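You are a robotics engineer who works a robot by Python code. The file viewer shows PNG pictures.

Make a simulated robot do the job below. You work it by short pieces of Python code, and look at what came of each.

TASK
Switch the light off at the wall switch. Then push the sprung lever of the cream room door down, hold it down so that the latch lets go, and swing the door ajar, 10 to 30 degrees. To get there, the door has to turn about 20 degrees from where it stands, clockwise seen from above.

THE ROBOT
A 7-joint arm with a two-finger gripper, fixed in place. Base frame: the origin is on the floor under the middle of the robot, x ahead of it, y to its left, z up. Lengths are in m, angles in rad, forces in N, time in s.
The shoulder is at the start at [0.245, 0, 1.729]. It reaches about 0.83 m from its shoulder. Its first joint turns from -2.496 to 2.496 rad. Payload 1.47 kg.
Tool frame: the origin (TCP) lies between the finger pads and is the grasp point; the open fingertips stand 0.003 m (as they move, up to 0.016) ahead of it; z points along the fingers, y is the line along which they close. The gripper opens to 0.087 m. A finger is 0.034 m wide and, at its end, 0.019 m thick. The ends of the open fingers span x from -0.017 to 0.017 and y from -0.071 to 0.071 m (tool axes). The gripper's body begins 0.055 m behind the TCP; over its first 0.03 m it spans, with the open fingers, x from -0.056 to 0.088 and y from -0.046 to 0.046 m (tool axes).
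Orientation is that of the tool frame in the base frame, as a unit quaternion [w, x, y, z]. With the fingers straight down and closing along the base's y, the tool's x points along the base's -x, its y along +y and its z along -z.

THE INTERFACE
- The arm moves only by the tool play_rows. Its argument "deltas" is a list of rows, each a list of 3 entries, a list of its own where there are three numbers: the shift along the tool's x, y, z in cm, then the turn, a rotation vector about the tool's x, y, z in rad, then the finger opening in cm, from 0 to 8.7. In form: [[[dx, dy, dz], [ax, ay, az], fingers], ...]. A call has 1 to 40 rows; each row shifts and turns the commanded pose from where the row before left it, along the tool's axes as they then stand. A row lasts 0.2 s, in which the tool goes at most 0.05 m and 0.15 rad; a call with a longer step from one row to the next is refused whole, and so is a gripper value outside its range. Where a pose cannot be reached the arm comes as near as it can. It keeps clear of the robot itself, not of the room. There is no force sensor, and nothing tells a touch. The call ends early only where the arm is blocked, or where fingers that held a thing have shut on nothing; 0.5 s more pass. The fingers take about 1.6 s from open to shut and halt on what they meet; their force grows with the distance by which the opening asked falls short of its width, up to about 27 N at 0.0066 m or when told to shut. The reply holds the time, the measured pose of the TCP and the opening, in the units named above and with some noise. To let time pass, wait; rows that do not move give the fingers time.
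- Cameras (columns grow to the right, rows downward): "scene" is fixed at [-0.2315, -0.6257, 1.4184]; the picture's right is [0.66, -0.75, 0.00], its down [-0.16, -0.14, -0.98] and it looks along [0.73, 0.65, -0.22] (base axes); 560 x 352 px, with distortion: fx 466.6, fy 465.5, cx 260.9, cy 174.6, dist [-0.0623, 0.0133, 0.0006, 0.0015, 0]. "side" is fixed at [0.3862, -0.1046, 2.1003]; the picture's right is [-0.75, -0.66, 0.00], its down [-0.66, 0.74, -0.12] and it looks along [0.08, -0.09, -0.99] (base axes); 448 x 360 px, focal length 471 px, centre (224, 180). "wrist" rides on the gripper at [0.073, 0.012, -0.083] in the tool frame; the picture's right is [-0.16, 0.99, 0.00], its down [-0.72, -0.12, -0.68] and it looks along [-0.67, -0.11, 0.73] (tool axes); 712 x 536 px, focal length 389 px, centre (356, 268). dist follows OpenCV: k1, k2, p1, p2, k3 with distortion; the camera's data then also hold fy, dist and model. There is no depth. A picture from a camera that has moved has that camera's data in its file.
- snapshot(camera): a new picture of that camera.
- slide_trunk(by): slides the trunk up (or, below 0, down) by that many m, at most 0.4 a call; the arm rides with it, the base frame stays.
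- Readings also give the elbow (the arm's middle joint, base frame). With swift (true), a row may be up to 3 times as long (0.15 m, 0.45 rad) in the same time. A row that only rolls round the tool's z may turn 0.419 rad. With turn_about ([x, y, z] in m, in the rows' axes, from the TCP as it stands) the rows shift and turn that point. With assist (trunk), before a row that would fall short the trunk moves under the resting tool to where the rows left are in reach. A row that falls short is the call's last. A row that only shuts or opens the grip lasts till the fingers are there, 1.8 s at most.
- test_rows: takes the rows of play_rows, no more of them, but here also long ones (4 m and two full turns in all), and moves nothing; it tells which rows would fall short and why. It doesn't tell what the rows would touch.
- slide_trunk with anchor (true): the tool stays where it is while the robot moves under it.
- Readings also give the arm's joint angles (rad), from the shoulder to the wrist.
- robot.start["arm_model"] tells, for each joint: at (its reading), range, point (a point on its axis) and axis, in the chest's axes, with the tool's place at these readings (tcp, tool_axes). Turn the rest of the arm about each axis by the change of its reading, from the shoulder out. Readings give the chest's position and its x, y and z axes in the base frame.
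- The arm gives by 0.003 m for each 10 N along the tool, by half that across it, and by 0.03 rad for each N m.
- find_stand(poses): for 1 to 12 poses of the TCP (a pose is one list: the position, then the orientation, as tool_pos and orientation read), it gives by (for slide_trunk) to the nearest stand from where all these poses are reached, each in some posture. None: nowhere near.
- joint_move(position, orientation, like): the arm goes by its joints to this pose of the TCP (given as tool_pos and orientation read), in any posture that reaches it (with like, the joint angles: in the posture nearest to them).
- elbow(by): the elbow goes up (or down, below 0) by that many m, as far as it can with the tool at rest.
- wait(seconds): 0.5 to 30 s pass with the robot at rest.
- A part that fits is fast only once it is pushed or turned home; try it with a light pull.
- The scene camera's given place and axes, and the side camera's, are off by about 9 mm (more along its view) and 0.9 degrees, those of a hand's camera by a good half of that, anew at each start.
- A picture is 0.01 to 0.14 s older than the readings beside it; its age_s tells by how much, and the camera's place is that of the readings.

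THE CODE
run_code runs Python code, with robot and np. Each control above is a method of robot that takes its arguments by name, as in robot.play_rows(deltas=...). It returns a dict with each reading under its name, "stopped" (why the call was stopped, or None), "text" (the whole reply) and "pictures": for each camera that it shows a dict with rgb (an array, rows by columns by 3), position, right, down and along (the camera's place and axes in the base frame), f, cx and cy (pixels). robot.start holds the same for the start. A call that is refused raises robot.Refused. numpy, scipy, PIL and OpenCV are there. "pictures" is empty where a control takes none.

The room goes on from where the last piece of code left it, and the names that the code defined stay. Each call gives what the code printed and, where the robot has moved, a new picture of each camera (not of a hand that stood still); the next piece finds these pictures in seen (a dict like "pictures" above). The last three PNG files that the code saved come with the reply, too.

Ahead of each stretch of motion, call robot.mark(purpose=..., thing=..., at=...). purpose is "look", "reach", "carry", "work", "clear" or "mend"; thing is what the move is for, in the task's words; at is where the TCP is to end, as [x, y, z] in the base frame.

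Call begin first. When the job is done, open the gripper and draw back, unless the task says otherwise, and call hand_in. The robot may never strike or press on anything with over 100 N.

Request:
begin()

```text
The code runs in /workdir/runs/start0.
time_s: 0.0
tool_pos: [0.3867, 0.1913, 1.2759]
orientation: [0.0, 0.0, 1.0, 0.001]
gripper_width: 0.0868
joint angles: [-1.091, 0.077, -0.567, 0.641, -1.531, -0.686, 0.059]
elbow: [0.2259, 0.1825, 1.4599]
trunk travel left (down, up): [-1.019, 0.221]
chest position: [-0.0001, 0.0008, 1.6437]
chest axes: [[1.0, 0.0, 0.0], [0.0, 1.0, 0.0], [0.0, 0.0, 1.0]]
at 0 s; pictures: scene, wrist, side
```

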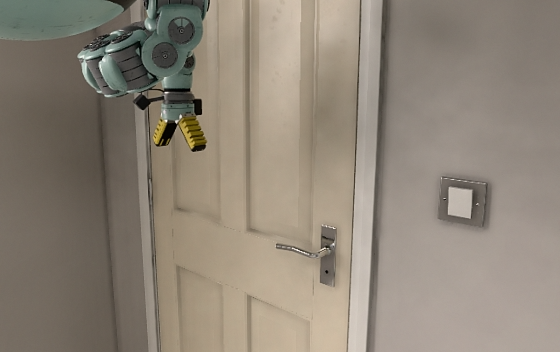

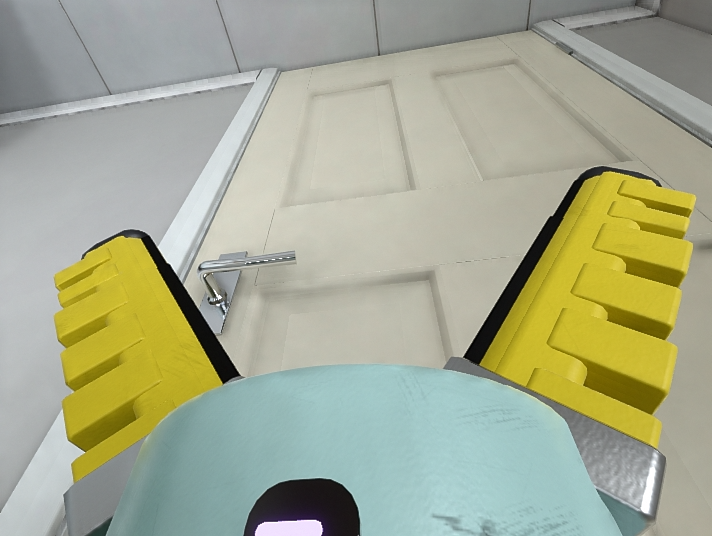

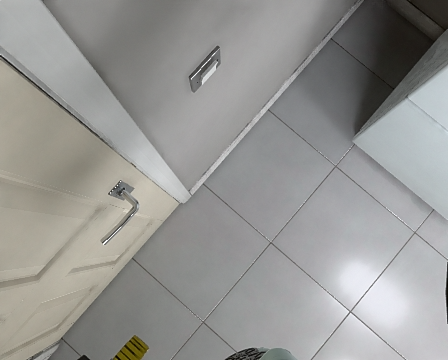

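```python
import numpy as np, cv2
from PIL import Image
S=robot.start
print(S.keys())
print(S['arm_model'])
for k,p in S['pictures'].items():
    print(k,{a:b for a,b in p.items() if a!='rgb'})
def crop(p,box,s,name):
    im=Image.fromarray(np.asarray(p['rgb']).astype('uint8')).crop(box)
    im=im.resize((im.width*s,im.height*s),Image.BICUBIC); im.save(name)
P=S['pictures']
crop(P['scene'],(420,160,510,240),10,'a.png')
crop(P['scene'],(260,210,370,300),9,'b.png')
crop(P['side'],(170,35,240,105),12,'c.png')
```

```text
dict_keys(['stopped', 'text', 'time_s', 'tool_pos', 'orientation', 'gripper_width', 'joint angles', 'elbow', 'trunk travel left (down, up)', 'chest position', 'chest axes', 'pictures', 'arm_model'])
{'at': [-1.09101, 0.07679, -0.56706, 0.64001, -1.53153, -0.68661, 0.05986], 'range': [[-2.46091, 2.46091], [-0.41888, 0.64577], [-0.62832, 0.62832], [-0.29671, 0.64577], [-2.86234, 2.86234], [-0.68068, 0.68068], [-3.00197, 3.00197]], 'point': [[0.245, 0.0, 0.085], [0.25, 0.0096, -0.0932], [0.2367, 0.0388, -0.1775], [0.2271, 0.1813, -0.1846], [0.2685, 0.1838, -0.1625], [0.3867, 0.1909, -0.1854], [0.3866, 0.1909, -0.2454]], 'axis': [[0.0, 0.0, -1.0], [2.6612, -1.385, 0.0], [-0.8989, -1.7272, -0.457], [1.8831, -0.0463, -3.5287], [0.8813, 0.0534, 0.4696], [0.1804, -2.9946, 0.0019], [-0.0003, -0.0007, -1.0]], 'slides': [False, False, False, False, False, False, False], 'tcp': [0.3866, 0.1908, -0.3678], 'tool_axes': [[-1.0, -0.0003, 0.0003], [-0.0003, 1.0, -0.0007], [-0.0003, -0.0007, -1.0]]}
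scene {'position': array([-0.2315, -0.6257,  1.4184]), 'right': array([ 0.6642, -0.7475,  0.    ]), 'down': array([-0.163 , -0.1448, -0.9759]), 'along': array([ 0.7295,  0.6483, -0.2181]), 'f': 466.6, 'cx': 260.9, 'cy': 174.6, 'fy': 465.5, 'dist': array([-0.0623,  0.0133,  0.0006,  0.0015,  0.    ]), 'model': 'radial', 'age_s': 0.11}
wrist {'position': array([0.3137, 0.2036, 1.36  ]), 'right': array([ 0.1583,  0.9874, -0.0013]), 'down': array([ 0.7241, -0.1152,  0.68  ]), 'along': array([ 0.6712, -0.1086, -0.7332]), 'f': 388.6, 'cx': 356.0, 'cy': 268.0, 'age_s': 0.049}
side {'position': array([ 0.3862, -0.1046,  2.1003]), 'right': array([-0.7505, -0.6609,  0.    ]), 'down': array([-0.6558,  0.7447, -0.1236]), 'along': array([ 0.0817, -0.0928, -0.9923]), 'f': 471.4, 'cx': 224.0, 'cy': 180.0, 'age_s': 0.112}
at 0 s; pictures: a.png, b.png, c.png
```

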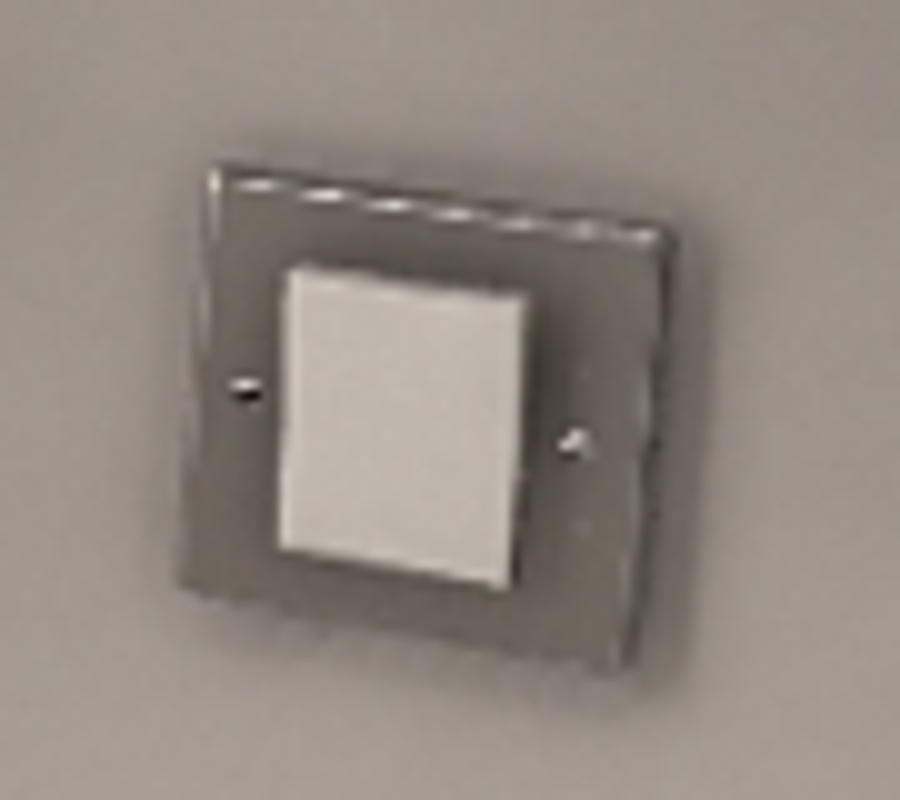

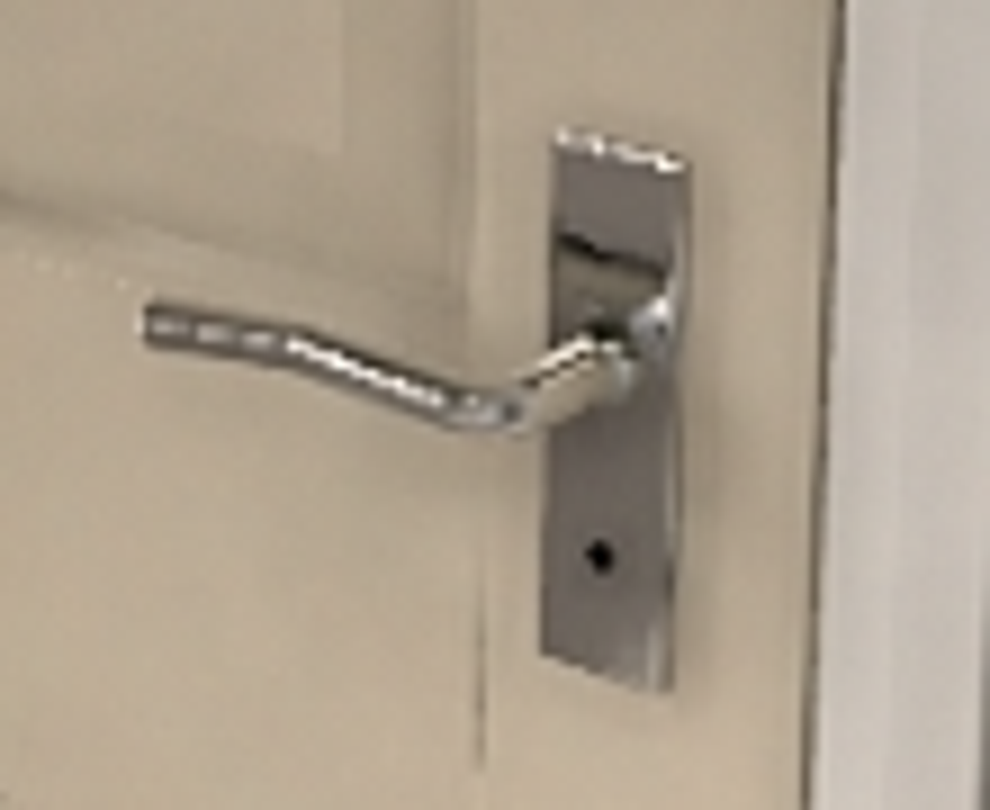

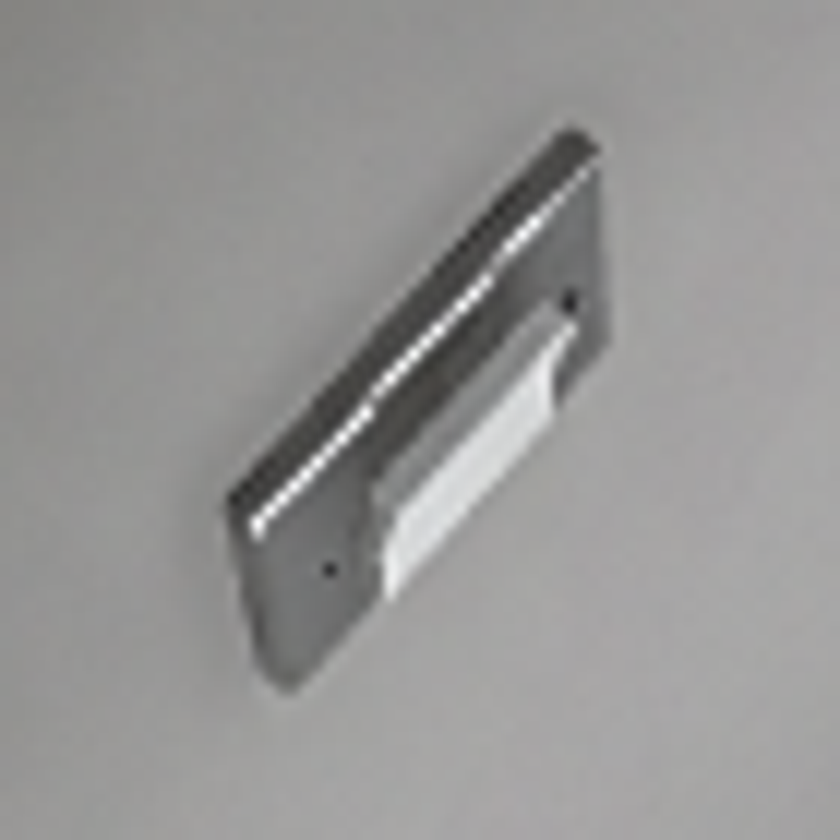

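```python
crop(P['side'],(90,170,160,255),12,'a.png')
crop(P['wrist'],(180,235,310,345),8,'b.png')
crop(P['side'],(0,0,448,360),3,'c.png')
```

```text
at 0 s; pictures: a.png, b.png, c.png
```

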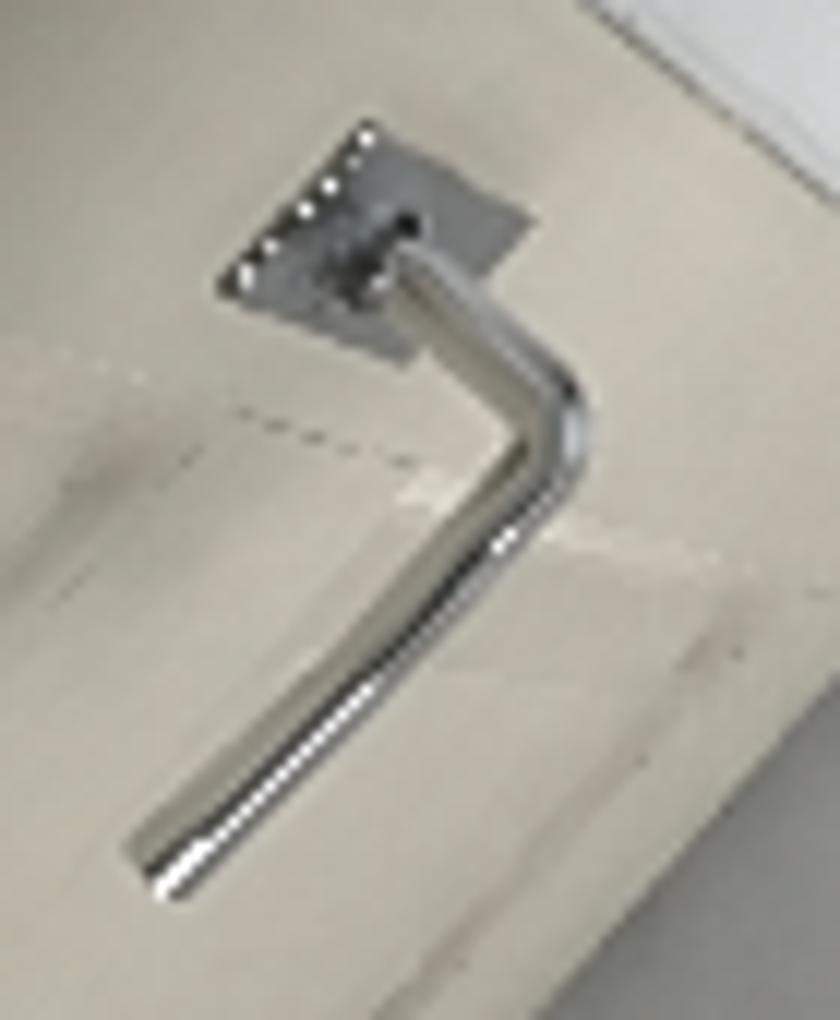

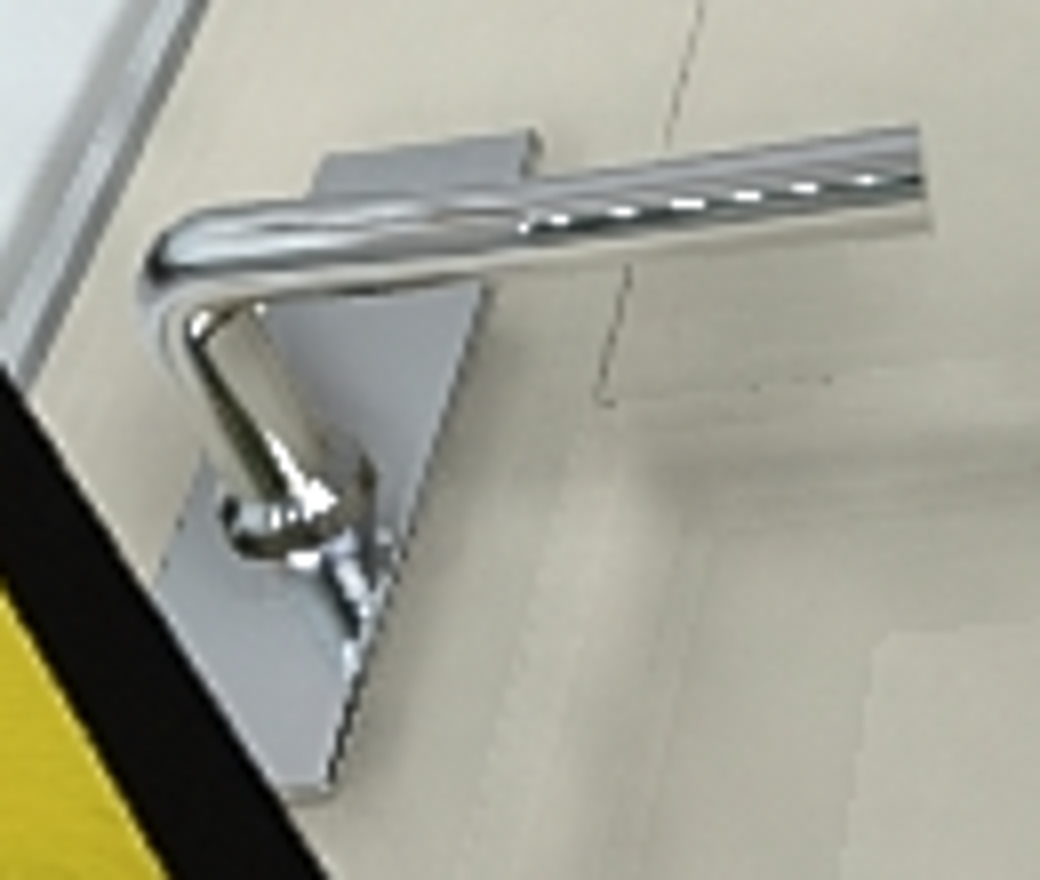

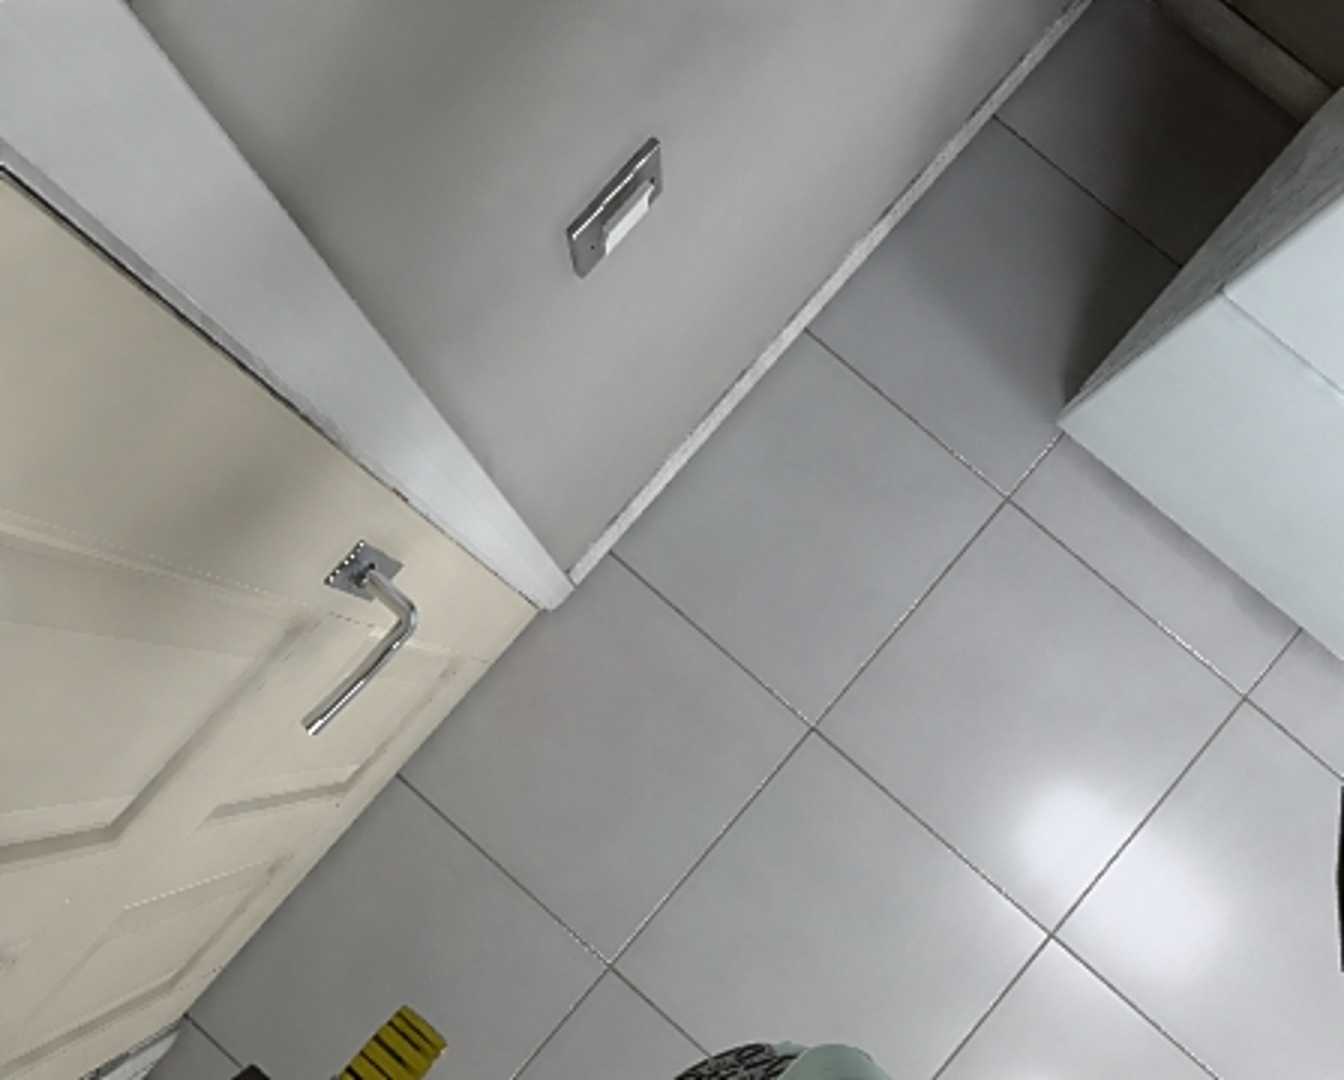

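```python
np.set_printoptions(precision=4,suppress=True)
def ray(p,uv):
    fy=p.get('fy',p['f'])
    x=(uv[0]-p['cx'])/p['f']; y=(uv[1]-p['cy'])/fy
    if 'dist' in p:
        q=cv2.undistortPoints(np.array([[[x,y]]],float),np.eye(3),np.array(p['dist'],float))[0,0]; x,y=q
    d=np.array(p['right'])*x+np.array(p['down'])*y+np.array(p['along'])
    return np.array(p['position'],float),d/np.linalg.norm(d)
def proj(p,X):
    v=np.array(X)-p['position']; x=v@p['right']/(v@p['along']); y=v@p['down']/(v@p['along'])
    if 'dist' in p:
        k1,k2,p1,p2,k3=p['dist']; r=x*x+y*y; a=1+k1*r+k2*r*r+k3*r**3
        x,y=x*a+2*p1*x*y+p2*(r+2*x*x), y*a+p1*(r+2*y*y)+2*p2*x*y
    return np.array([p['cx']+p['f']*x,p['cy']+p.get('fy',p['f'])*y])
def tri(obs):
    A=np.zeros((3,3));b=np.zeros(3);rs=[ray(p,uv) for p,uv in obs]
    for o,d in rs:
        M=np.eye(3)-np.outer(d,d);A+=M;b+=M@o
    X=np.linalg.solve(A,b)
    return X,[round(float(np.linalg.norm(np.cross(X-o,d))),4) for o,d in rs]
def onz(p,uv,z=0):
    o,d=ray(p,uv);return o+d*(z-o[2])/d[2]
sc,sd,wr=P['scene'],P['side'],P['wrist']
A=lambda u,v:(420+u/10,160+v/10)
B=lambda u,v:(260+u/9,210+v/9)
C=lambda u,v:(170+u/12,35+v/12)
D=lambda u,v:(90+u/12,170+v/12)
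E=lambda u,v:(180+u/8,235+v/8)
obs={
'screwL':[('scene',A(246,392)),('side',C(330,570))],
'screwR':[('scene',A(575,442)),('side',C(570,303))],
'rockTL':[('scene',A(288,272)),('side',C(385,527))],
'rockTR':[('scene',A(527,298)),('side',C(577,322))],
'rockBL':[('scene',A(280,546)),('side',C(390,600))],
'rockBR':[('scene',A(511,588)),('side',C(558,410))],
'plateTL':[('scene',A(210,172)),('side',C(250,535))],
'plateTR':[('scene',A(662,235)),('side',C(600,160))],
'tip':[('scene',B(143,325)),('side',D(150,878)),('wrist',E(925,178))],
'elbow':[('scene',B(495,412)),('side',D(560,430)),('wrist',E(185,265))],
'bpTL':[('scene',B(555,135)),('side',D(222,293)),('wrist',E(330,790))],
'bpTR':[('scene',B(688,165)),('side',D(372,122))],
'bpBL':[('scene',B(541,650)),('side',D(408,368)),('wrist',E(530,132))],
'bpBR':[('scene',B(670,695)),('side',D(537,218)),('wrist',E(325,157))],
}
for k,o in obs.items(): print(k,*tri([(P[c],uv) for c,uv in o]))
print('floor side')
for uv in [(540,608),(398,772),(187,1015),(610,965),(813,727),(1007,498),(1050,937),(1243,698),(610,553),(807,330),(996,118)]:
    print(uv,onz(sd,(uv[0]/3,uv[1]/3)))
print('floor wrist')
for uv in [(281,71),(379,55),(528,31),(240,72),(110,95)]:
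    print(uv,onz(wr,uv))
crop(wr,(440,0,712,180),4,'a.png')
crop(sc,(100,0,400,352),3,'b.png')
crop(wr,(180,20,400,200),5,'c.png')
```

```text
screwL [ 0.6382 -0.3131  1.1764] [0.0086, 0.0086]
screwR [ 0.638  -0.3746  1.178 ] [0.0083, 0.0083]
rockTL [ 0.6299 -0.3203  1.2026] [0.0101, 0.0101]
rockTR [ 0.6279 -0.3658  1.2056] [0.009, 0.009]
rockBL [ 0.6347 -0.3227  1.1482] [0.0093, 0.0093]
rockBR [ 0.6346 -0.3669  1.1491] [0.0084, 0.0084]
plateTL [ 0.6412 -0.3007  1.2172] [0.0093, 0.0093]
plateTR [ 0.6396 -0.385   1.2183] [0.0087, 0.0087]
tip [0.6035 0.0805 0.9975] [0.0119, 0.0153, 0.0095]
elbow [ 0.6015 -0.0369  1.0023] [0.0126, 0.0155, 0.0075]
bpTL [ 0.6541 -0.0183  1.0625] [0.0128, 0.0152, 0.01]
bpTR [ 0.6514 -0.0604  1.0574] [0.0125, 0.0125]
bpBL [ 0.6521 -0.0194  0.9126] [0.0129, 0.0166, 0.0091]
bpBR [ 0.6531 -0.0605  0.9116] [0.0127, 0.0162, 0.0088]
floor side
(540, 608) [ 0.6391 -0.0947  0.    ]
(398, 772) [0.6341 0.2219 0.    ]
(187, 1015) [0.6276 0.6755 0.    ]
(610, 965) [0.2179 0.2218 0.    ]
(813, 727) [ 0.2199 -0.23    0.    ]
(1007, 498) [ 0.2235 -0.6813  0.    ]
(1050, 937) [-0.2335 -0.2281  0.    ]
(1243, 698) [-0.2288 -0.6817  0.    ]
(610, 553) [ 0.6157 -0.2251  0.    ]
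(807, 330) [ 0.6179 -0.6792 -0.    ]
(996, 118) [ 0.618 -1.13   0.   ]
floor wrist
(281, 71) [ 0.6589 -0.1002  0.    ]
(379, 55) [0.6625 0.2196 0.    ]
(528, 31) [0.6685 0.6757 0.    ]
(240, 72) [ 0.6408 -0.2329  0.    ]
(110, 95) [ 0.6404 -0.693   0.    ]
at 0 s; pictures: a.png, b.png, c.png
```

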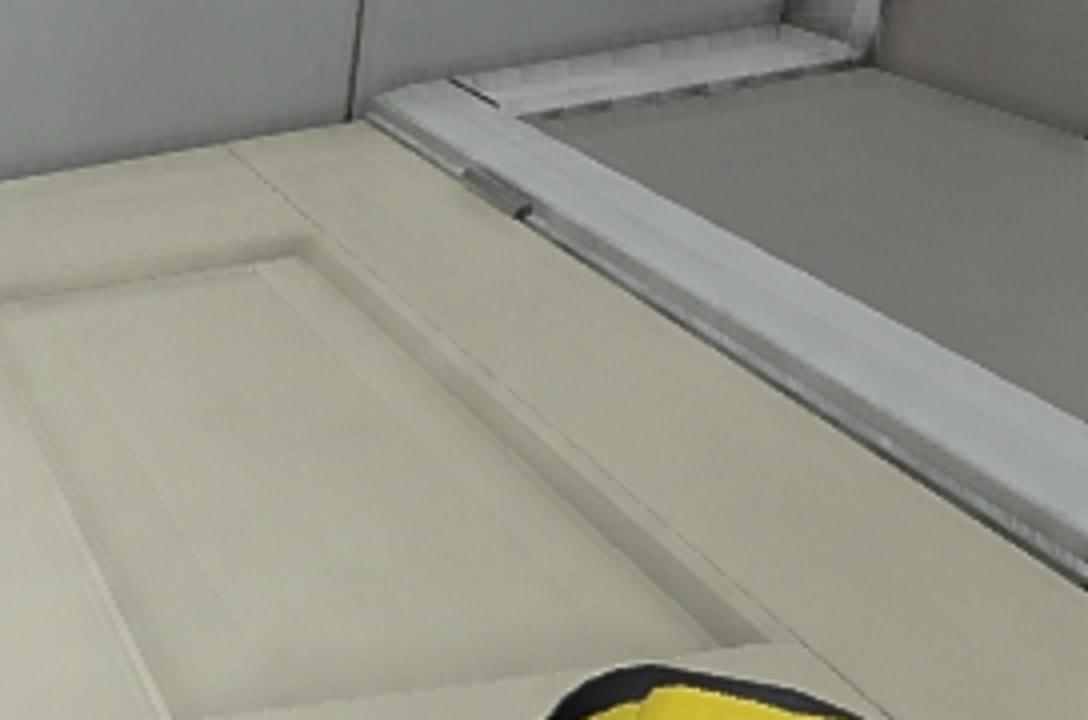

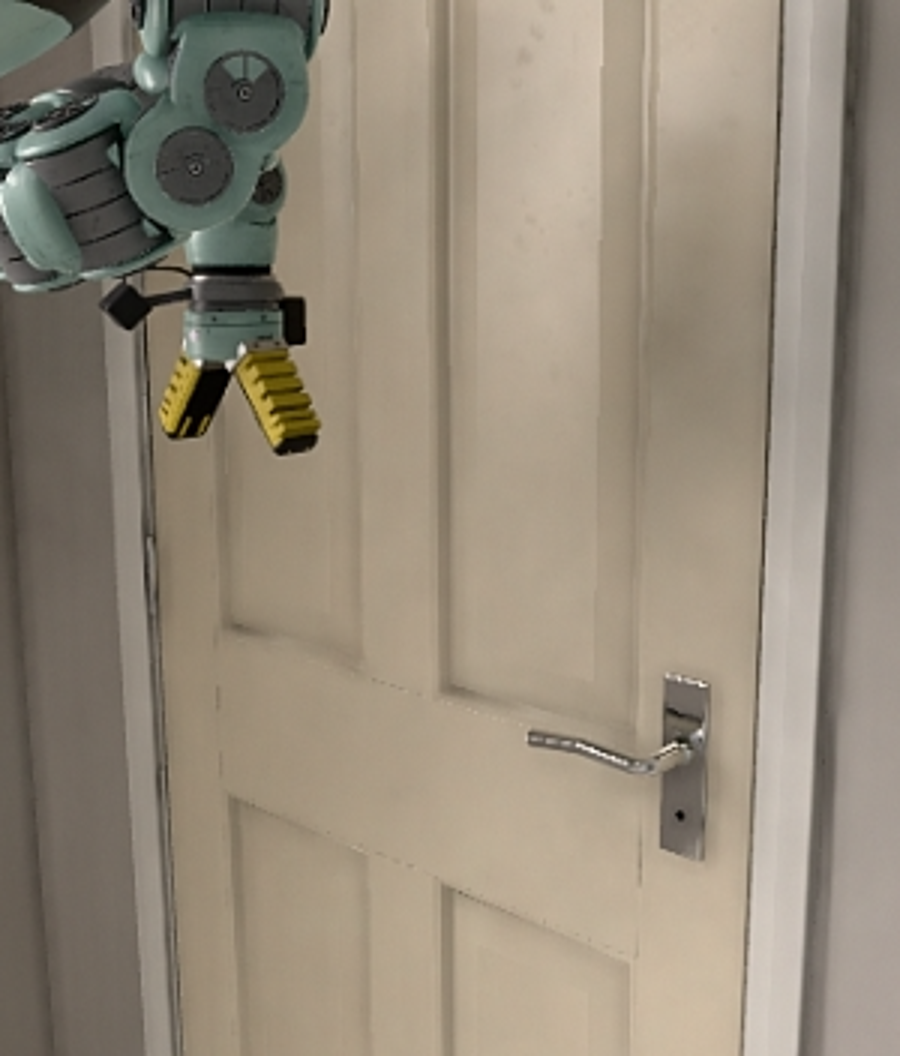

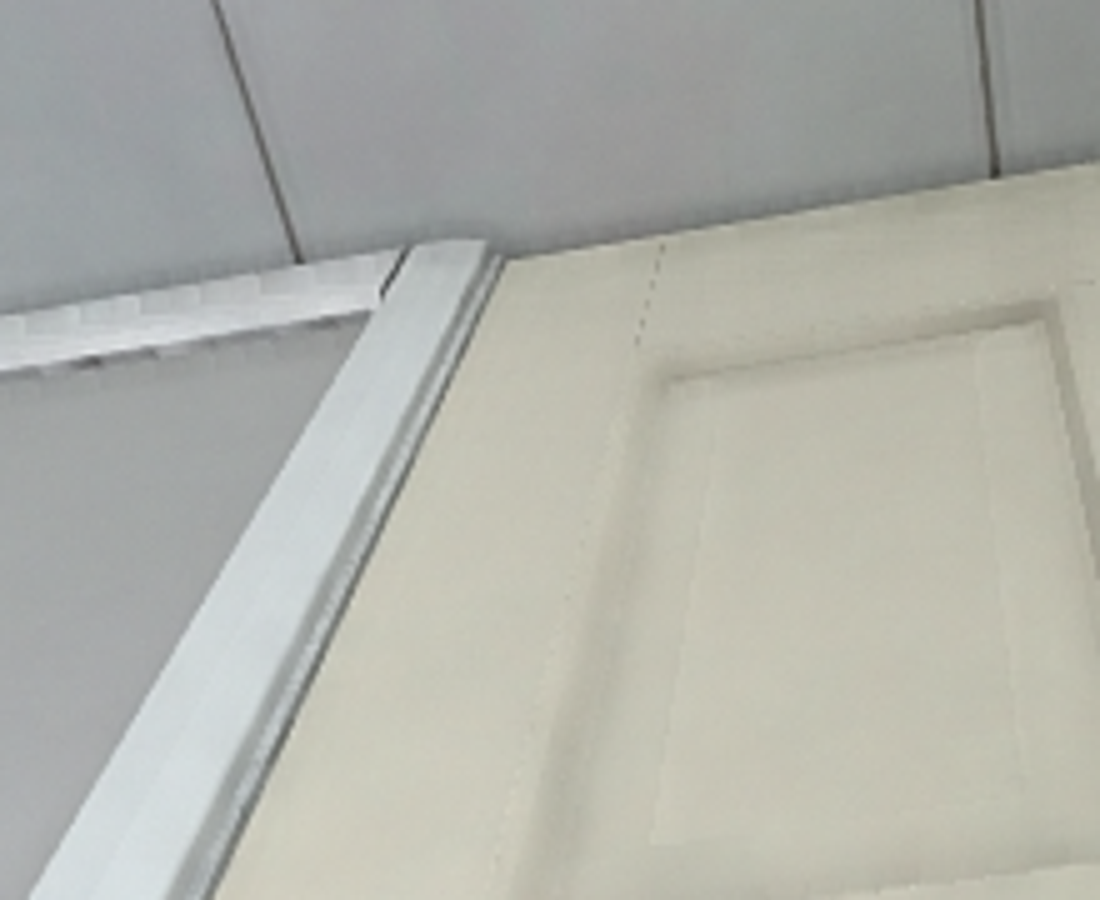

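```python
from scipy.spatial.transform import Rotation as Rot, Slerp
from scipy.optimize import least_squares
def q2R(q): return Rot.from_quat([q[1],q[2],q[3],q[0]]).as_matrix()
def R2q(R):
    x,y,z,w=Rot.from_matrix(R).as_quat(); return [float(w),float(x),float(y),float(z)]
rv=lambda v: Rot.from_rotvec(v).as_matrix()
Rx=lambda d: rv([np.radians(d),0,0]); Ry=lambda d: rv([0,np.radians(d),0]); Rz=lambda d: rv([0,0,np.radians(d)])
RA=np.array([[0,1,0],[0,0,1],[1,0,0]],float).T
RB=np.array([[0,-1,0],[0,0,-1],[1,0,0]],float).T
RC=np.array([[0,0,-1],[0,1,0],[1,0,0]],float).T
def pose(p,R): return [float(a) for a in p]+R2q(R)
piv=np.array([0.60,-0.04,1.0]); hinge=np.array([0.65,0.69,0]); g=np.array([0.605,0.045,1.0])
def lever_pose(g,Rg,a,d):
    p=piv+Rx(-a)@(g-piv); R=Rx(-a)@Rg
    return hinge+Rz(-d)@(p-hinge), Rz(-d)@R
for n,R in (('A',RA),('B',RB)):
  for pit in (0,15,30):
    Rg=Ry(pit)@R
    sw=[pose([0.53,-0.345,1.21],Rg),pose([0.625,-0.345,1.19],Rg)]
    lv=[pose(g-0.09*Rg[:,2],Rg)]+[pose(*lever_pose(g,Rg,a,d)) for a,d in ((0,0),(40,0),(40,10),(40,20),(0,20))]
    p,Rr=lever_pose(g,Rg,0,20); lv.append(pose(p-0.08*Rr[:,2],Rr))
    print(n,pit,[robot.find_stand(poses=x)['text'] for x in (sw,lv,sw+lv)])
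```

```text
A 0 ['by: -0.2', 'by: -0.2', 'by: -0.2']
A 15 ['by: -0.2', 'by: -0.2', 'by: -0.2']
A 30 ['by: -0.2', 'by: None', 'by: None']
B 0 ['by: -0.2', 'by: -0.2', 'by: -0.2']
B 15 ['by: -0.2', 'by: None', 'by: None']
B 30 ['by: -0.2', 'by: None', 'by: None']
at 0 s; pictures: scene, wrist, side
```

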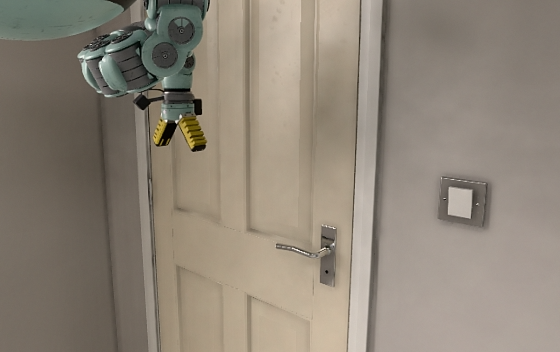

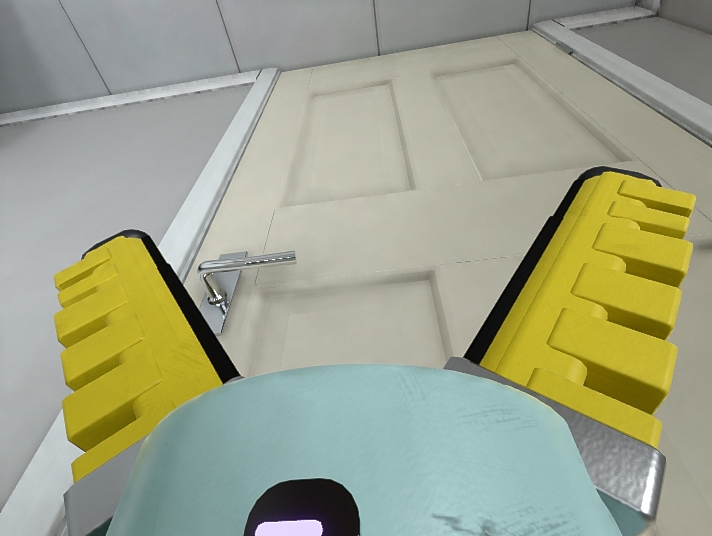

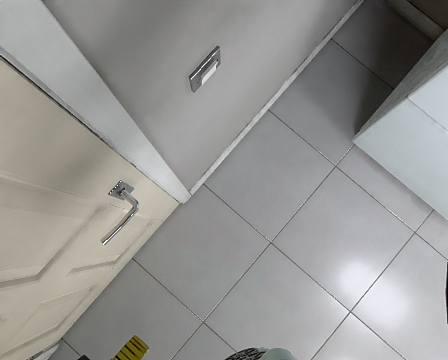

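```python
AM=S['arm_model']; RNG=np.array(AM['range'])
def fk(q,chest=(0,0,1.6437)):
    L=0.047
    p=np.array(chest,float)+[0.245,0,0]; R=rv([0,0,-q[0]]); pts=[p.copy()]
    dn=np.array([0,0,-1.])
    for ax,qq,n,last in (([0,-1,0],q[1],3,L),([-1,0,0],q[2],2,L),([0,-1,0],q[3],4,0.0952)):
        for i in range(n):
            R=R@rv(np.array(ax)*qq); p=p+R@dn*(L if i<n-1 else last); pts.append(p.copy())
    R=R@rv(dn*q[4])
    for i in range(3):
        R=R@rv(np.array([0,-1,0])*q[5]*S6); p=p+R@dn*(L if i<2 else 0.1824); pts.append(p.copy())
    R=R@rv(dn*q[6])
    return p,R@RT,np.array(pts)
RT=np.eye(3)
for S6 in (1,-1):
    p,R,pts=fk(AM['at'],(0,0,0)); print(S6,p,pts[8])
    if np.linalg.norm(p-AM['tcp'])<0.01: good=S6; RTg=R.T@np.array(AM['tool_axes']).T
S6=good; RT=RTg; print(RT)
def rows_from(p0,R0,way):
    rows=[];p,R=np.array(p0),np.array(R0)
    for pn,Rn,w in way:
        rows.append([[float(a) for a in R.T@(pn-p)*100],[float(a) for a in Rot.from_matrix(R.T@Rn).as_rotvec()],float(w)]); p,R=pn,Rn
    return rows
def ease(n,r=0.25):
    t=(np.arange(n)+0.5)/n; v=np.minimum(1,np.minimum(t,1-t)/r); return np.cumsum(v)/v.sum()
def line(p0,R0,w0,p1,R1,w1,n,via=None,r=0.25):
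    p0=np.array(p0,float);p1=np.array(p1,float); c=(p0+p1)/2 if via is None else np.array(via,float)
    d=Rot.from_matrix(R0.T@R1).as_rotvec()
    return [((1-s)**2*p0+2*s*(1-s)*c+s*s*p1,R0@rv(d*s),float(np.clip(w0+(w1-w0)*s,0,8.7))) for s in ease(n,r)]
p0=np.array(S['tool_pos']);R0=q2R(S['orientation'])
for n,R in (('A',RA),('C',RC),('B',RB)):
  for pit,yaw in ((20,0),(30,0),(20,-15),(35,-15)):
    Rg=Rz(yaw)@Ry(pit)@R
    way=line(p0,R0,8.7,[0.53,-0.345,1.2],Rg,0,26)+line([0.53,-0.345,1.2],Rg,0,[0.62,-0.345,1.19],Rg,0,5)
    print(n,pit,yaw,robot.test_rows(deltas=rows_from(p0,R0,way))['text'])
```

```text
1 [ 0.3867  0.1909 -0.368 ] [ 0.2271  0.1814 -0.1847]
-1 [0.1646 0.1778 0.0503] [ 0.2271  0.1814 -0.1847]
[[-1.     -0.0001 -0.    ]
 [-0.0001  1.      0.    ]
 [ 0.      0.     -1.    ]]
A 20 0 would fall short: row 2, 3, 4, 5, 6, 7, 8, 9, 10, 11, 12, 13, 14, 15, 16, 17, 18, 19 (row 2: joint 3, 4, 6 at its end (1 is at the shoulder); short by 0.007 m and 0.035 rad; the last pose is in reach with the trunk moved by -0.05 m; with assist the robot looks for a place from which the rows are in reach)
A 30 0 would fall short: row 2, 3, 4, 5, 6, 7, 8, 9, 10, 11, 12, 13, 14, 15, 16, 17, 18 (row 2: joint 3, 4, 6 at its end (1 is at the shoulder); short by 0.007 m and 0.017 rad; another posture of the arm reaches the last pose; with assist the robot looks for a place from which the rows are in reach)
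A 20 -15 would fall short: row 2, 3, 4, 5, 6, 7, 8, 9, 10, 11, 12, 13, 14, 15, 16, 17 (row 2: joint 3, 4, 6 at its end (1 is at the shoulder); short by 0.007 m and 0.035 rad; another posture of the arm reaches the last pose; with assist the robot looks for a place from which the rows are in reach)
A 35 -15 would fall short: row 2, 3, 4, 5, 6, 7, 8, 9, 10, 11, 12, 13, 14, 15 (row 2: joint 3, 4, 6 at its end (1 is at the shoulder); short by 0.007 m and 0.017 rad; another posture of the arm reaches the last pose; with assist the robot looks for a place from which the rows are in reach)
C 20 0 would fall short: row 2, 3, 4, 5, 6, 7, 8, 9, 10, 11, 12, 13, 14, 15, 16, 17, 18, 19, 20, 21, 22, 23, 24, 25 (row 2: joint 3, 4 at its end (1 is at the shoulder); short by 0.006 m and 0.017 rad; the last pose is in reach with the trunk moved by -0.05 m; with assist the robot looks for a place from which the rows are in reach)
C 30 0 would fall short: row 2, 3, 4, 5, 6, 7, 8, 9, 10, 11, 12, 13, 14, 15, 16, 17, 18, 19, 20, 21, 22, 23, 24, 25 (row 2: joint 3, 4, 6 at its end (1 is at the shoulder); short by 0.006 m and 0.017 rad; another posture of the arm reaches the last pose; with assist the robot looks for a place from which the rows are in reach)
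C 20 -15 would fall short: row 2, 3, 4, 5, 6, 7, 8, 9, 10, 11, 12, 13, 14, 15, 16, 17, 18, 19, 20, 21, 22, 23, 24, 25 (row 2: joint 3, 4 at its end (1 is at the shoulder); short by 0.006 m and 0.017 rad; another posture of the arm reaches the last pose; with assist the robot looks for a place from which the rows are in reach)
C 35 -15 would fall short: row 2, 3, 4, 5, 6, 7, 8, 9, 10, 11, 12, 13, 14, 15, 16, 17, 18, 19, 20, 21, 22, 23, 24, 25 (row 2: joint 3, 4, 6 at its end (1 is at the shoulder); short by 0.005 m and 0.017 rad; another posture of the arm reaches the last pose; with assist the robot looks for a place from which the rows are in reach)
B 20 0 would fall short: row 2, 3, 4, 5, 6, 7, 8, 9, 10, 11, 12, 13, 14, 15, 16, 17, 18, 19, 20, 21, 22, 24 (row 2: joint 3, 4 at its end (1 is at the shoulder); short by 0.003 m and 0.0 rad; the last pose is in reach with the trunk moved by -0.05 m; with assist the robot looks for a place from which the rows are in reach)
B 30 0 would fall short: row 2, 3, 4, 5, 6, 7, 8, 9, 10, 11, 12, 13, 14, 15, 16, 17, 18, 19, 20, 21, 22, 23, 25 (row 2: joint 3, 4 at its end (1 is at the shoulder); short by 0.003 m and 0.0 rad; another posture of the arm reaches the last pose; with assist the robot looks for a place from which the rows are in reach)
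B 20 -15 would fall short: row 3, 4, 5, 6, 7, 8, 9, 10, 11, 12, 13, 14, 15, 16, 17, 18, 19, 20 (row 3: joint 3, 4 at its end (1 is at the shoulder); short by 0.012 m and 0.035 rad; another posture of the arm reaches the last pose; with assist the robot looks for a place from which the rows are in reach)
B 35 -15 would fall short: row 3, 4, 5, 6, 7, 8, 9, 10, 11, 12, 13, 14, 15, 16, 17, 18, 19, 20, 21, 22, 23, 25 (row 3: joint 3, 4 at its end (1 is at the shoulder); short by 0.009 m and 0.017 rad; another posture of the arm reaches the last pose; with assist the robot looks for a place from which the rows are in reach)
at 0 s; pictures: scene, wrist, side
```

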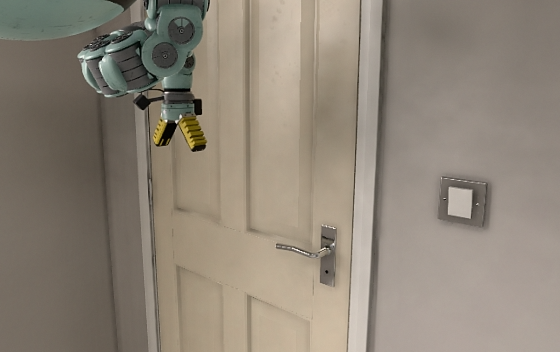

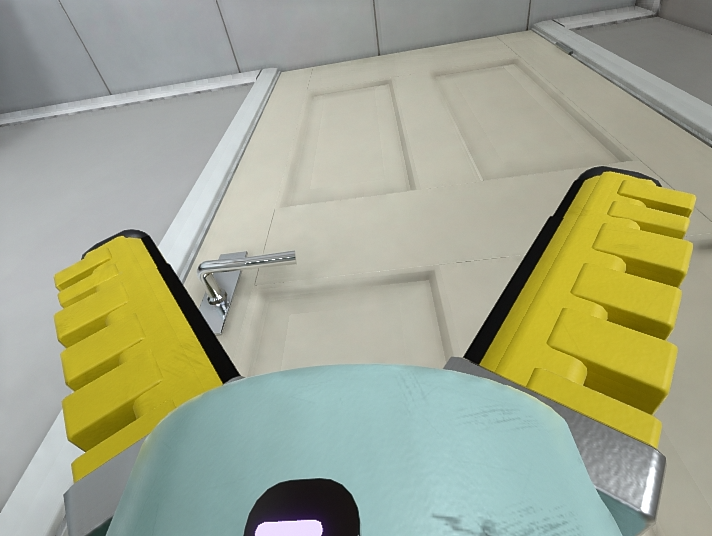

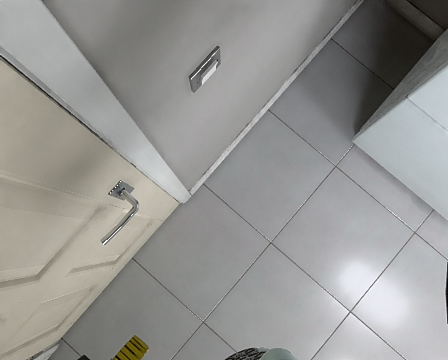

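```python
LO,HI=RNG[:,0],RNG[:,1]; MULT=np.array([1,3,2,4,1,3,1.])
def ik(p,R,q0,chest,wreg=0.003,qref=None):
    qref=q0 if qref is None else qref
    def res(q):
        pp,RR,_=fk(q,chest)
        return np.r_[(pp-p)*5,Rot.from_matrix(R.T@RR).as_rotvec(),wreg*MULT*(q-qref)]
    r=least_squares(res,np.clip(q0,LO+1e-3,HI-1e-3),bounds=(LO,HI),max_nfev=60)
    return r.x,np.linalg.norm(r.fun[:6])
rng=np.random.default_rng(0)
qs=np.array(AM['at'])
def sols(p,R,chest,n=25):
    out=[]
    for i in range(n):
        q0=qs if i==0 else rng.uniform(LO,HI)
        q,e=ik(np.array(p),R,q0,chest)
        if e<0.005: out.append(q)
    return out
def show(p,R,dz,n=25):
    ch=(0,0,1.6437+dz)
    for q in sorted(sols(p,R,ch,n),key=lambda q:q[0]):
        pts=fk(q,ch)[2]; print(np.round(q,2),'elb',np.round(pts[8],2),'wr',np.round(pts[9],2))
print(fk(qs)[2])
print('switch');show([0.62,-0.345,1.19],Rz(-10)@Ry(30)@RA,0)
print('lever');show(g,RA,-0.22)
print('end');show(*lever_pose(g,RA,40,20),-0.22)
```

```text
[[0.245  0.     1.6437]
 [0.2467 0.0032 1.5968]
 [0.25   0.0096 1.5504]
 [0.2549 0.0191 1.5046]
 [0.2367 0.0388 1.466 ]
 [0.201  0.0625 1.4467]
 [0.185  0.1057 1.4376]
 [0.195  0.1514 1.4423]
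 [0.2271 0.1814 1.459 ]
 [0.311  0.1865 1.5037]
 [0.357  0.1893 1.4945]
 [0.3867 0.191  1.4581]
 [0.3867 0.1909 1.2757]]
switch
[-1.91 -0.42  0.1   0.2  -1.16 -0.25 -1.11] elb [ 0.38 -0.26  1.44] wr [ 0.41 -0.29  1.35]
[-1.42 -0.26  0.34  0.01 -2.19 -0.19 -0.32] elb [ 0.35 -0.22  1.39] wr [ 0.4  -0.28  1.33]
[-1.42 -0.26  0.34  0.01  0.96  0.19  2.81] elb [ 0.35 -0.22  1.39] wr [ 0.4  -0.28  1.33]
[ 0.32  0.31  0.37 -0.08  1.96 -0.32 -0.58] elb [ 0.4  -0.2   1.41] wr [ 0.41 -0.27  1.34]
[ 0.44  0.36  0.33 -0.13  1.92 -0.32 -0.75] elb [ 0.41 -0.22  1.42] wr [ 0.41 -0.28  1.35]
[ 0.48  0.21  0.3   0.09 -1.36  0.27  3.  ] elb [ 0.36 -0.19  1.37] wr [ 0.4  -0.27  1.33]
[ 0.86  0.42  0.12 -0.21 -1.19  0.29  2.09] elb [ 0.4  -0.25  1.44] wr [ 0.41 -0.29  1.35]
[ 0.99  0.2   0.03  0.16  1.21 -0.27  0.03] elb [ 0.35 -0.19  1.35] wr [ 0.4  -0.27  1.32]
[ 1.17  0.2  -0.06  0.16  1.04 -0.27  0.03] elb [ 0.35 -0.19  1.35] wr [ 0.4  -0.27  1.32]
[ 1.19  0.42 -0.08 -0.2  -1.16  0.25  2.03] elb [ 0.38 -0.26  1.44] wr [ 0.41 -0.29  1.35]
[ 1.25  0.2  -0.11  0.15  0.97 -0.27  0.01] elb [ 0.35 -0.19  1.36] wr [ 0.4  -0.27  1.32]
[ 1.58  0.21 -0.27  0.1   0.77 -0.25 -0.09] elb [ 0.35 -0.2   1.37] wr [ 0.4  -0.27  1.33]
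[ 1.62  0.21 -0.29  0.08  0.77 -0.24 -0.12] elb [ 0.35 -0.2   1.37] wr [ 0.4  -0.27  1.33]
[ 1.64  0.22 -0.3   0.07 -2.37  0.24  3.  ] elb [ 0.35 -0.2   1.37] wr [ 0.4  -0.27  1.33]
lever
[-0.91 -0.11  0.17  0.33  1.49  0.32  0.71] elb [ 0.28 -0.05  1.08] wr [0.34 0.01 1.03]
[-0.8  -0.1   0.14  0.33 -1.78 -0.29 -2.41] elb [ 0.28 -0.04  1.08] wr [0.34 0.02 1.03]
[-0.49 -0.08  0.05  0.33  0.91  0.22  0.89] elb [ 0.26 -0.01  1.07] wr [0.33 0.03 1.02]
[-0.17 -0.08 -0.05  0.33 -2.86 -0.18 -1.91] elb [0.25 0.02 1.07] wr [0.33 0.04 1.02]
[-0.17 -0.08 -0.05  0.33 -2.86 -0.18 -1.91] elb [0.25 0.02 1.07] wr [0.33 0.04 1.02]
[-0.15 -0.08 -0.06  0.33  0.24  0.18  1.25] elb [0.25 0.02 1.07] wr [0.33 0.04 1.02]
[ 0.04 -0.09 -0.12  0.32 -0.2   0.18  1.52] elb [0.25 0.04 1.07] wr [0.33 0.04 1.02]
[ 0.32 -0.11 -0.19  0.32 -0.78  0.2   1.85] elb [0.26 0.07 1.08] wr [0.33 0.05 1.03]
[ 0.39 -0.11 -0.21  0.32 -0.89  0.21  1.91] elb [0.26 0.07 1.08] wr [0.33 0.05 1.03]
[ 0.44 -0.12 -0.22  0.32 -0.99  0.22  1.96] elb [0.26 0.08 1.08] wr [0.33 0.06 1.03]
[ 0.51 -0.12 -0.24  0.32 -1.1   0.24  2.  ] elb [0.26 0.08 1.09] wr [0.34 0.06 1.03]
[ 0.78 -0.16 -0.28  0.32 -1.46  0.29  2.13] elb [0.28 0.1  1.1 ] wr [0.34 0.07 1.03]
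[ 1.11 -0.2  -0.32  0.32  1.34 -0.37 -0.95] elb [0.3  0.12 1.11] wr [0.34 0.07 1.04]
[ 1.15 -0.21 -0.32  0.33  1.29 -0.38 -0.95] elb [0.31 0.13 1.11] wr [0.35 0.07 1.04]
[ 1.2  -0.22 -0.32  0.33  1.25 -0.4  -0.94] elb [0.31 0.13 1.11] wr [0.35 0.08 1.04]
end
[-2.46  0.24  0.1  -0.16  2.68  0.52  0.71] elb [0.14 0.14 1.1 ] wr [0.14 0.16 1.01]
[-1.5  -0.   -0.19  0.18  1.54  0.68  0.21] elb [0.17 0.05 1.07] wr [0.15 0.12 1.  ]
[-1.33 -0.01 -0.23  0.17  1.37  0.66  0.23] elb [0.17 0.06 1.07] wr [0.15 0.12 1.  ]
[-1.02  0.19 -0.29 -0.17  1.74  0.68  0.97] elb [0.21 0.16 1.11] wr [0.17 0.17 1.02]
[-0.28 -0.12 -0.28  0.12  0.36  0.58  0.38] elb [0.14 0.09 1.09] wr [0.14 0.13 1.01]
[-0.14 -0.14 -0.27  0.12  0.22  0.56  0.41] elb [0.14 0.09 1.09] wr [0.14 0.13 1.01]
[-0.06 -0.15 -0.26  0.12  0.15  0.56  0.43] elb [0.14 0.1  1.09] wr [0.14 0.14 1.01]
[ 0.26 -0.2  -0.2   0.14 -0.14  0.53  0.53] elb [0.13 0.11 1.1 ] wr [0.14 0.14 1.01]
[ 0.67 -0.23 -0.11  0.16 -0.45  0.52  0.7 ] elb [0.14 0.14 1.1 ] wr [0.14 0.15 1.01]
[ 0.85 -0.24 -0.06  0.17 -0.57  0.52  0.77] elb [0.14 0.15 1.1 ] wr [0.15 0.16 1.01]
[ 0.9  -0.25 -0.04  0.17 -0.6   0.52  0.79] elb [0.14 0.15 1.1 ] wr [0.15 0.16 1.01]
[ 1.06 -0.25  0.01  0.18  2.44 -0.54 -2.29] elb [0.15 0.16 1.11] wr [0.15 0.16 1.01]
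[ 1.5  -0.24  0.14  0.18 -0.96  0.59  0.96] elb [0.18 0.17 1.11] wr [0.16 0.17 1.01]
[ 1.64  0.    0.19 -0.18 -1.6   0.68  0.21] elb [0.17 0.05 1.07] wr [0.15 0.12 1.  ]
[ 1.66 -0.24  0.18  0.18  2.09 -0.61 -2.16] elb [0.19 0.17 1.11] wr [0.16 0.17 1.02]
[ 1.77  0.01  0.22 -0.17  1.42 -0.67 -2.92] elb [0.17 0.05 1.07] wr [0.15 0.12 1.  ]
[ 1.96 -0.21  0.26  0.17 -1.27  0.66  0.98] elb [0.2  0.16 1.11] wr [0.17 0.17 1.02]
at 0 s; pictures: none, as the robot has not moved
```

```python
Rsw=Rz(-5)@Ry(18)@RA
ppre=np.array([0.525,-0.335,1.228])
show(ppre,Rsw,0,20)
def optpath(qa,pb,Rb,qb0,ch,N=10):
    pa,Ra,_=fk(qa,ch)
    def res(x):
        Q=np.vstack([qa,x.reshape(N,7)]); F=[fk(q,ch) for q in Q]
        p=np.array([f[0] for f in F])
        dr=np.array([Rot.from_matrix(F[i+1][1]@F[i][1].T).as_rotvec() for i in range(N)])
        return np.r_[np.diff(p,axis=0).ravel()*8,dr.ravel()*1.2,(np.diff(Q,axis=0)*MULT).ravel()*0.6,(p[-1]-pb)*500,100*Rot.from_matrix(Rb.T@F[-1][1]).as_rotvec()]
    lo,hi=np.tile(LO+0.02,N),np.tile(HI-0.02,N)
    x0=np.clip(np.linspace(qa,qb0,N+1)[1:].ravel(),lo+1e-3,hi-1e-3)
    r=least_squares(res,x0,bounds=(lo,hi),max_nfev=40)
    return np.vstack([qa,r.x.reshape(N,7)]),r.cost
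ch0=(0,0,1.6437)
res={}
for n,qb in (('pos',[0.3,0.1,0.35,0.1,-1.2,0.35,2.6]),('neg',[-1.2,-0.25,0.3,0.1,-2,-0.3,-0.5])):
    Q,c=optpath(qs,ppre,Rsw,np.array(qb),ch0,8); res[n]=Q; print(n,c)
    for q in Q: f=fk(q,ch0); print(np.round(q,2),np.round(f[0],3),np.round(f[1][:,2],2))
```

```text
[-2.46 -0.09 -0.37 -0.19 -0.99 -0.36 -0.23] elb [ 0.25 -0.18  1.35] wr [ 0.28 -0.27  1.32]
[-2.44 -0.42 -0.42  0.25  1.67  0.48  1.97] elb [ 0.32 -0.26  1.44] wr [ 0.31 -0.29  1.36]
[-2.44 -0.42 -0.42  0.25  1.67  0.48  1.97] elb [ 0.32 -0.26  1.44] wr [ 0.31 -0.29  1.36]
[-2.41 -0.1  -0.35 -0.19 -1.06 -0.36 -0.21] elb [ 0.25 -0.18  1.35] wr [ 0.28 -0.27  1.32]
[-1.12 -0.4   0.36  0.23  1.68  0.31  1.94] elb [ 0.26 -0.27  1.43] wr [ 0.29 -0.3   1.35]
[-0.97 -0.36  0.42  0.19  1.49  0.29  2.07] elb [ 0.25 -0.26  1.42] wr [ 0.28 -0.3   1.34]
[-0.81 -0.04  0.46 -0.18 -2.86 -0.48 -0.36] elb [ 0.31 -0.17  1.36] wr [ 0.3  -0.26  1.33]
[-0.68 -0.26  0.49  0.11 -2.23 -0.28 -0.71] elb [ 0.24 -0.23  1.4 ] wr [ 0.28 -0.29  1.33]
[-0.49 -0.17  0.51  0.06  0.46  0.31  2.63] elb [ 0.25 -0.21  1.38] wr [ 0.28 -0.28  1.33]
[ 0.52  0.08  0.43  0.16  2.33 -0.36 -0.29] elb [ 0.26 -0.19  1.36] wr [ 0.29 -0.27  1.32]
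[ 0.81  0.1   0.32  0.21  2.   -0.36 -0.19] elb [ 0.25 -0.18  1.35] wr [ 0.28 -0.27  1.32]
[ 0.97  0.11  0.24  0.23 -1.33  0.38  3.  ] elb [ 0.26 -0.18  1.34] wr [ 0.28 -0.26  1.32]
[ 0.99  0.11  0.23  0.23 -1.36  0.38  3.  ] elb [ 0.26 -0.18  1.34] wr [ 0.28 -0.26  1.31]
[ 1.77  0.1  -0.21  0.25  0.88 -0.47 -0.17] elb [ 0.29 -0.16  1.34] wr [ 0.29 -0.26  1.32]
[ 1.78  0.1  -0.22  0.25  0.86 -0.47 -0.17] elb [ 0.29 -0.16  1.34] wr [ 0.29 -0.26  1.32]
[ 1.82  0.1  -0.24  0.25  0.81 -0.47 -0.19] elb [ 0.29 -0.16  1.34] wr [ 0.29 -0.26  1.32]
[ 2.46  0.26 -0.49 -0.11  0.9  -0.28 -0.71] elb [ 0.24 -0.23  1.4 ] wr [ 0.28 -0.28  1.33]
pos 2.717505381050412
[-1.09  0.08 -0.57  0.64 -1.53 -0.69  0.06] [0.387 0.191 1.276] [-0. -0. -1.]
[-1.04 -0.01 -0.48  0.63 -1.34 -0.6   0.39] [0.431 0.141 1.236] [ 0.24 -0.13 -0.96]
[-0.94 -0.11 -0.38  0.62 -1.09 -0.5   0.73] [0.464 0.08  1.21 ] [ 0.47 -0.19 -0.86]
[-0.65 -0.19 -0.22  0.59 -0.89 -0.37  1.1 ] [0.488 0.017 1.194] [ 0.66 -0.24 -0.71]
[-0.23 -0.22 -0.02  0.53 -0.79 -0.23  1.5 ] [ 0.503 -0.046  1.187] [ 0.79 -0.28 -0.54]
[ 0.18 -0.2   0.17  0.47 -0.74 -0.08  1.91] [ 0.516 -0.114  1.184] [ 0.87 -0.28 -0.41]
[ 0.44 -0.13  0.3   0.39 -0.73  0.07  2.29] [ 0.524 -0.189  1.19 ] [ 0.92 -0.22 -0.34]
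[ 0.56 -0.03  0.37  0.29 -0.77  0.22  2.62] [ 0.527 -0.264  1.205] [ 0.94 -0.14 -0.31]
[ 0.58  0.08  0.41  0.17 -0.88  0.36  2.88] [ 0.525 -0.335  1.228] [ 0.95 -0.08 -0.31]
neg 3.2932572067287618
[-1.09  0.08 -0.57  0.64 -1.53 -0.69  0.06] [0.387 0.191 1.276] [-0. -0. -1.]
[-0.94  0.04 -0.55  0.58 -1.69 -0.66 -0.29] [0.403 0.121 1.255] [ 0.04 -0.35 -0.94]
[-0.83 -0.   -0.44  0.51 -1.72 -0.66 -0.6 ] [0.418 0.052 1.243] [ 0.11 -0.66 -0.74]
[-0.78 -0.05 -0.3   0.46 -1.69 -0.64 -0.84] [ 0.434 -0.014  1.234] [ 0.24 -0.86 -0.45]
[-0.75 -0.11 -0.14  0.41 -1.64 -0.59 -1.  ] [ 0.451 -0.079  1.227] [ 0.45 -0.88 -0.15]
[-0.74 -0.17  0.03  0.36 -1.58 -0.53 -1.1 ] [ 0.469 -0.144  1.221] [ 0.68 -0.73  0.07]
[-0.77 -0.23  0.19  0.31 -1.53 -0.47 -1.14] [ 0.486 -0.208  1.219] [ 0.87 -0.47  0.12]
[-0.86 -0.3   0.32  0.25 -1.54 -0.39 -1.13] [ 0.505 -0.272  1.221] [ 0.98 -0.22 -0.03]
[-0.98 -0.37  0.41  0.2  -1.62 -0.29 -1.09] [ 0.525 -0.335  1.228] [ 0.95 -0.08 -0.31]
at 0 s; pictures: none, as the robot has not moved
```

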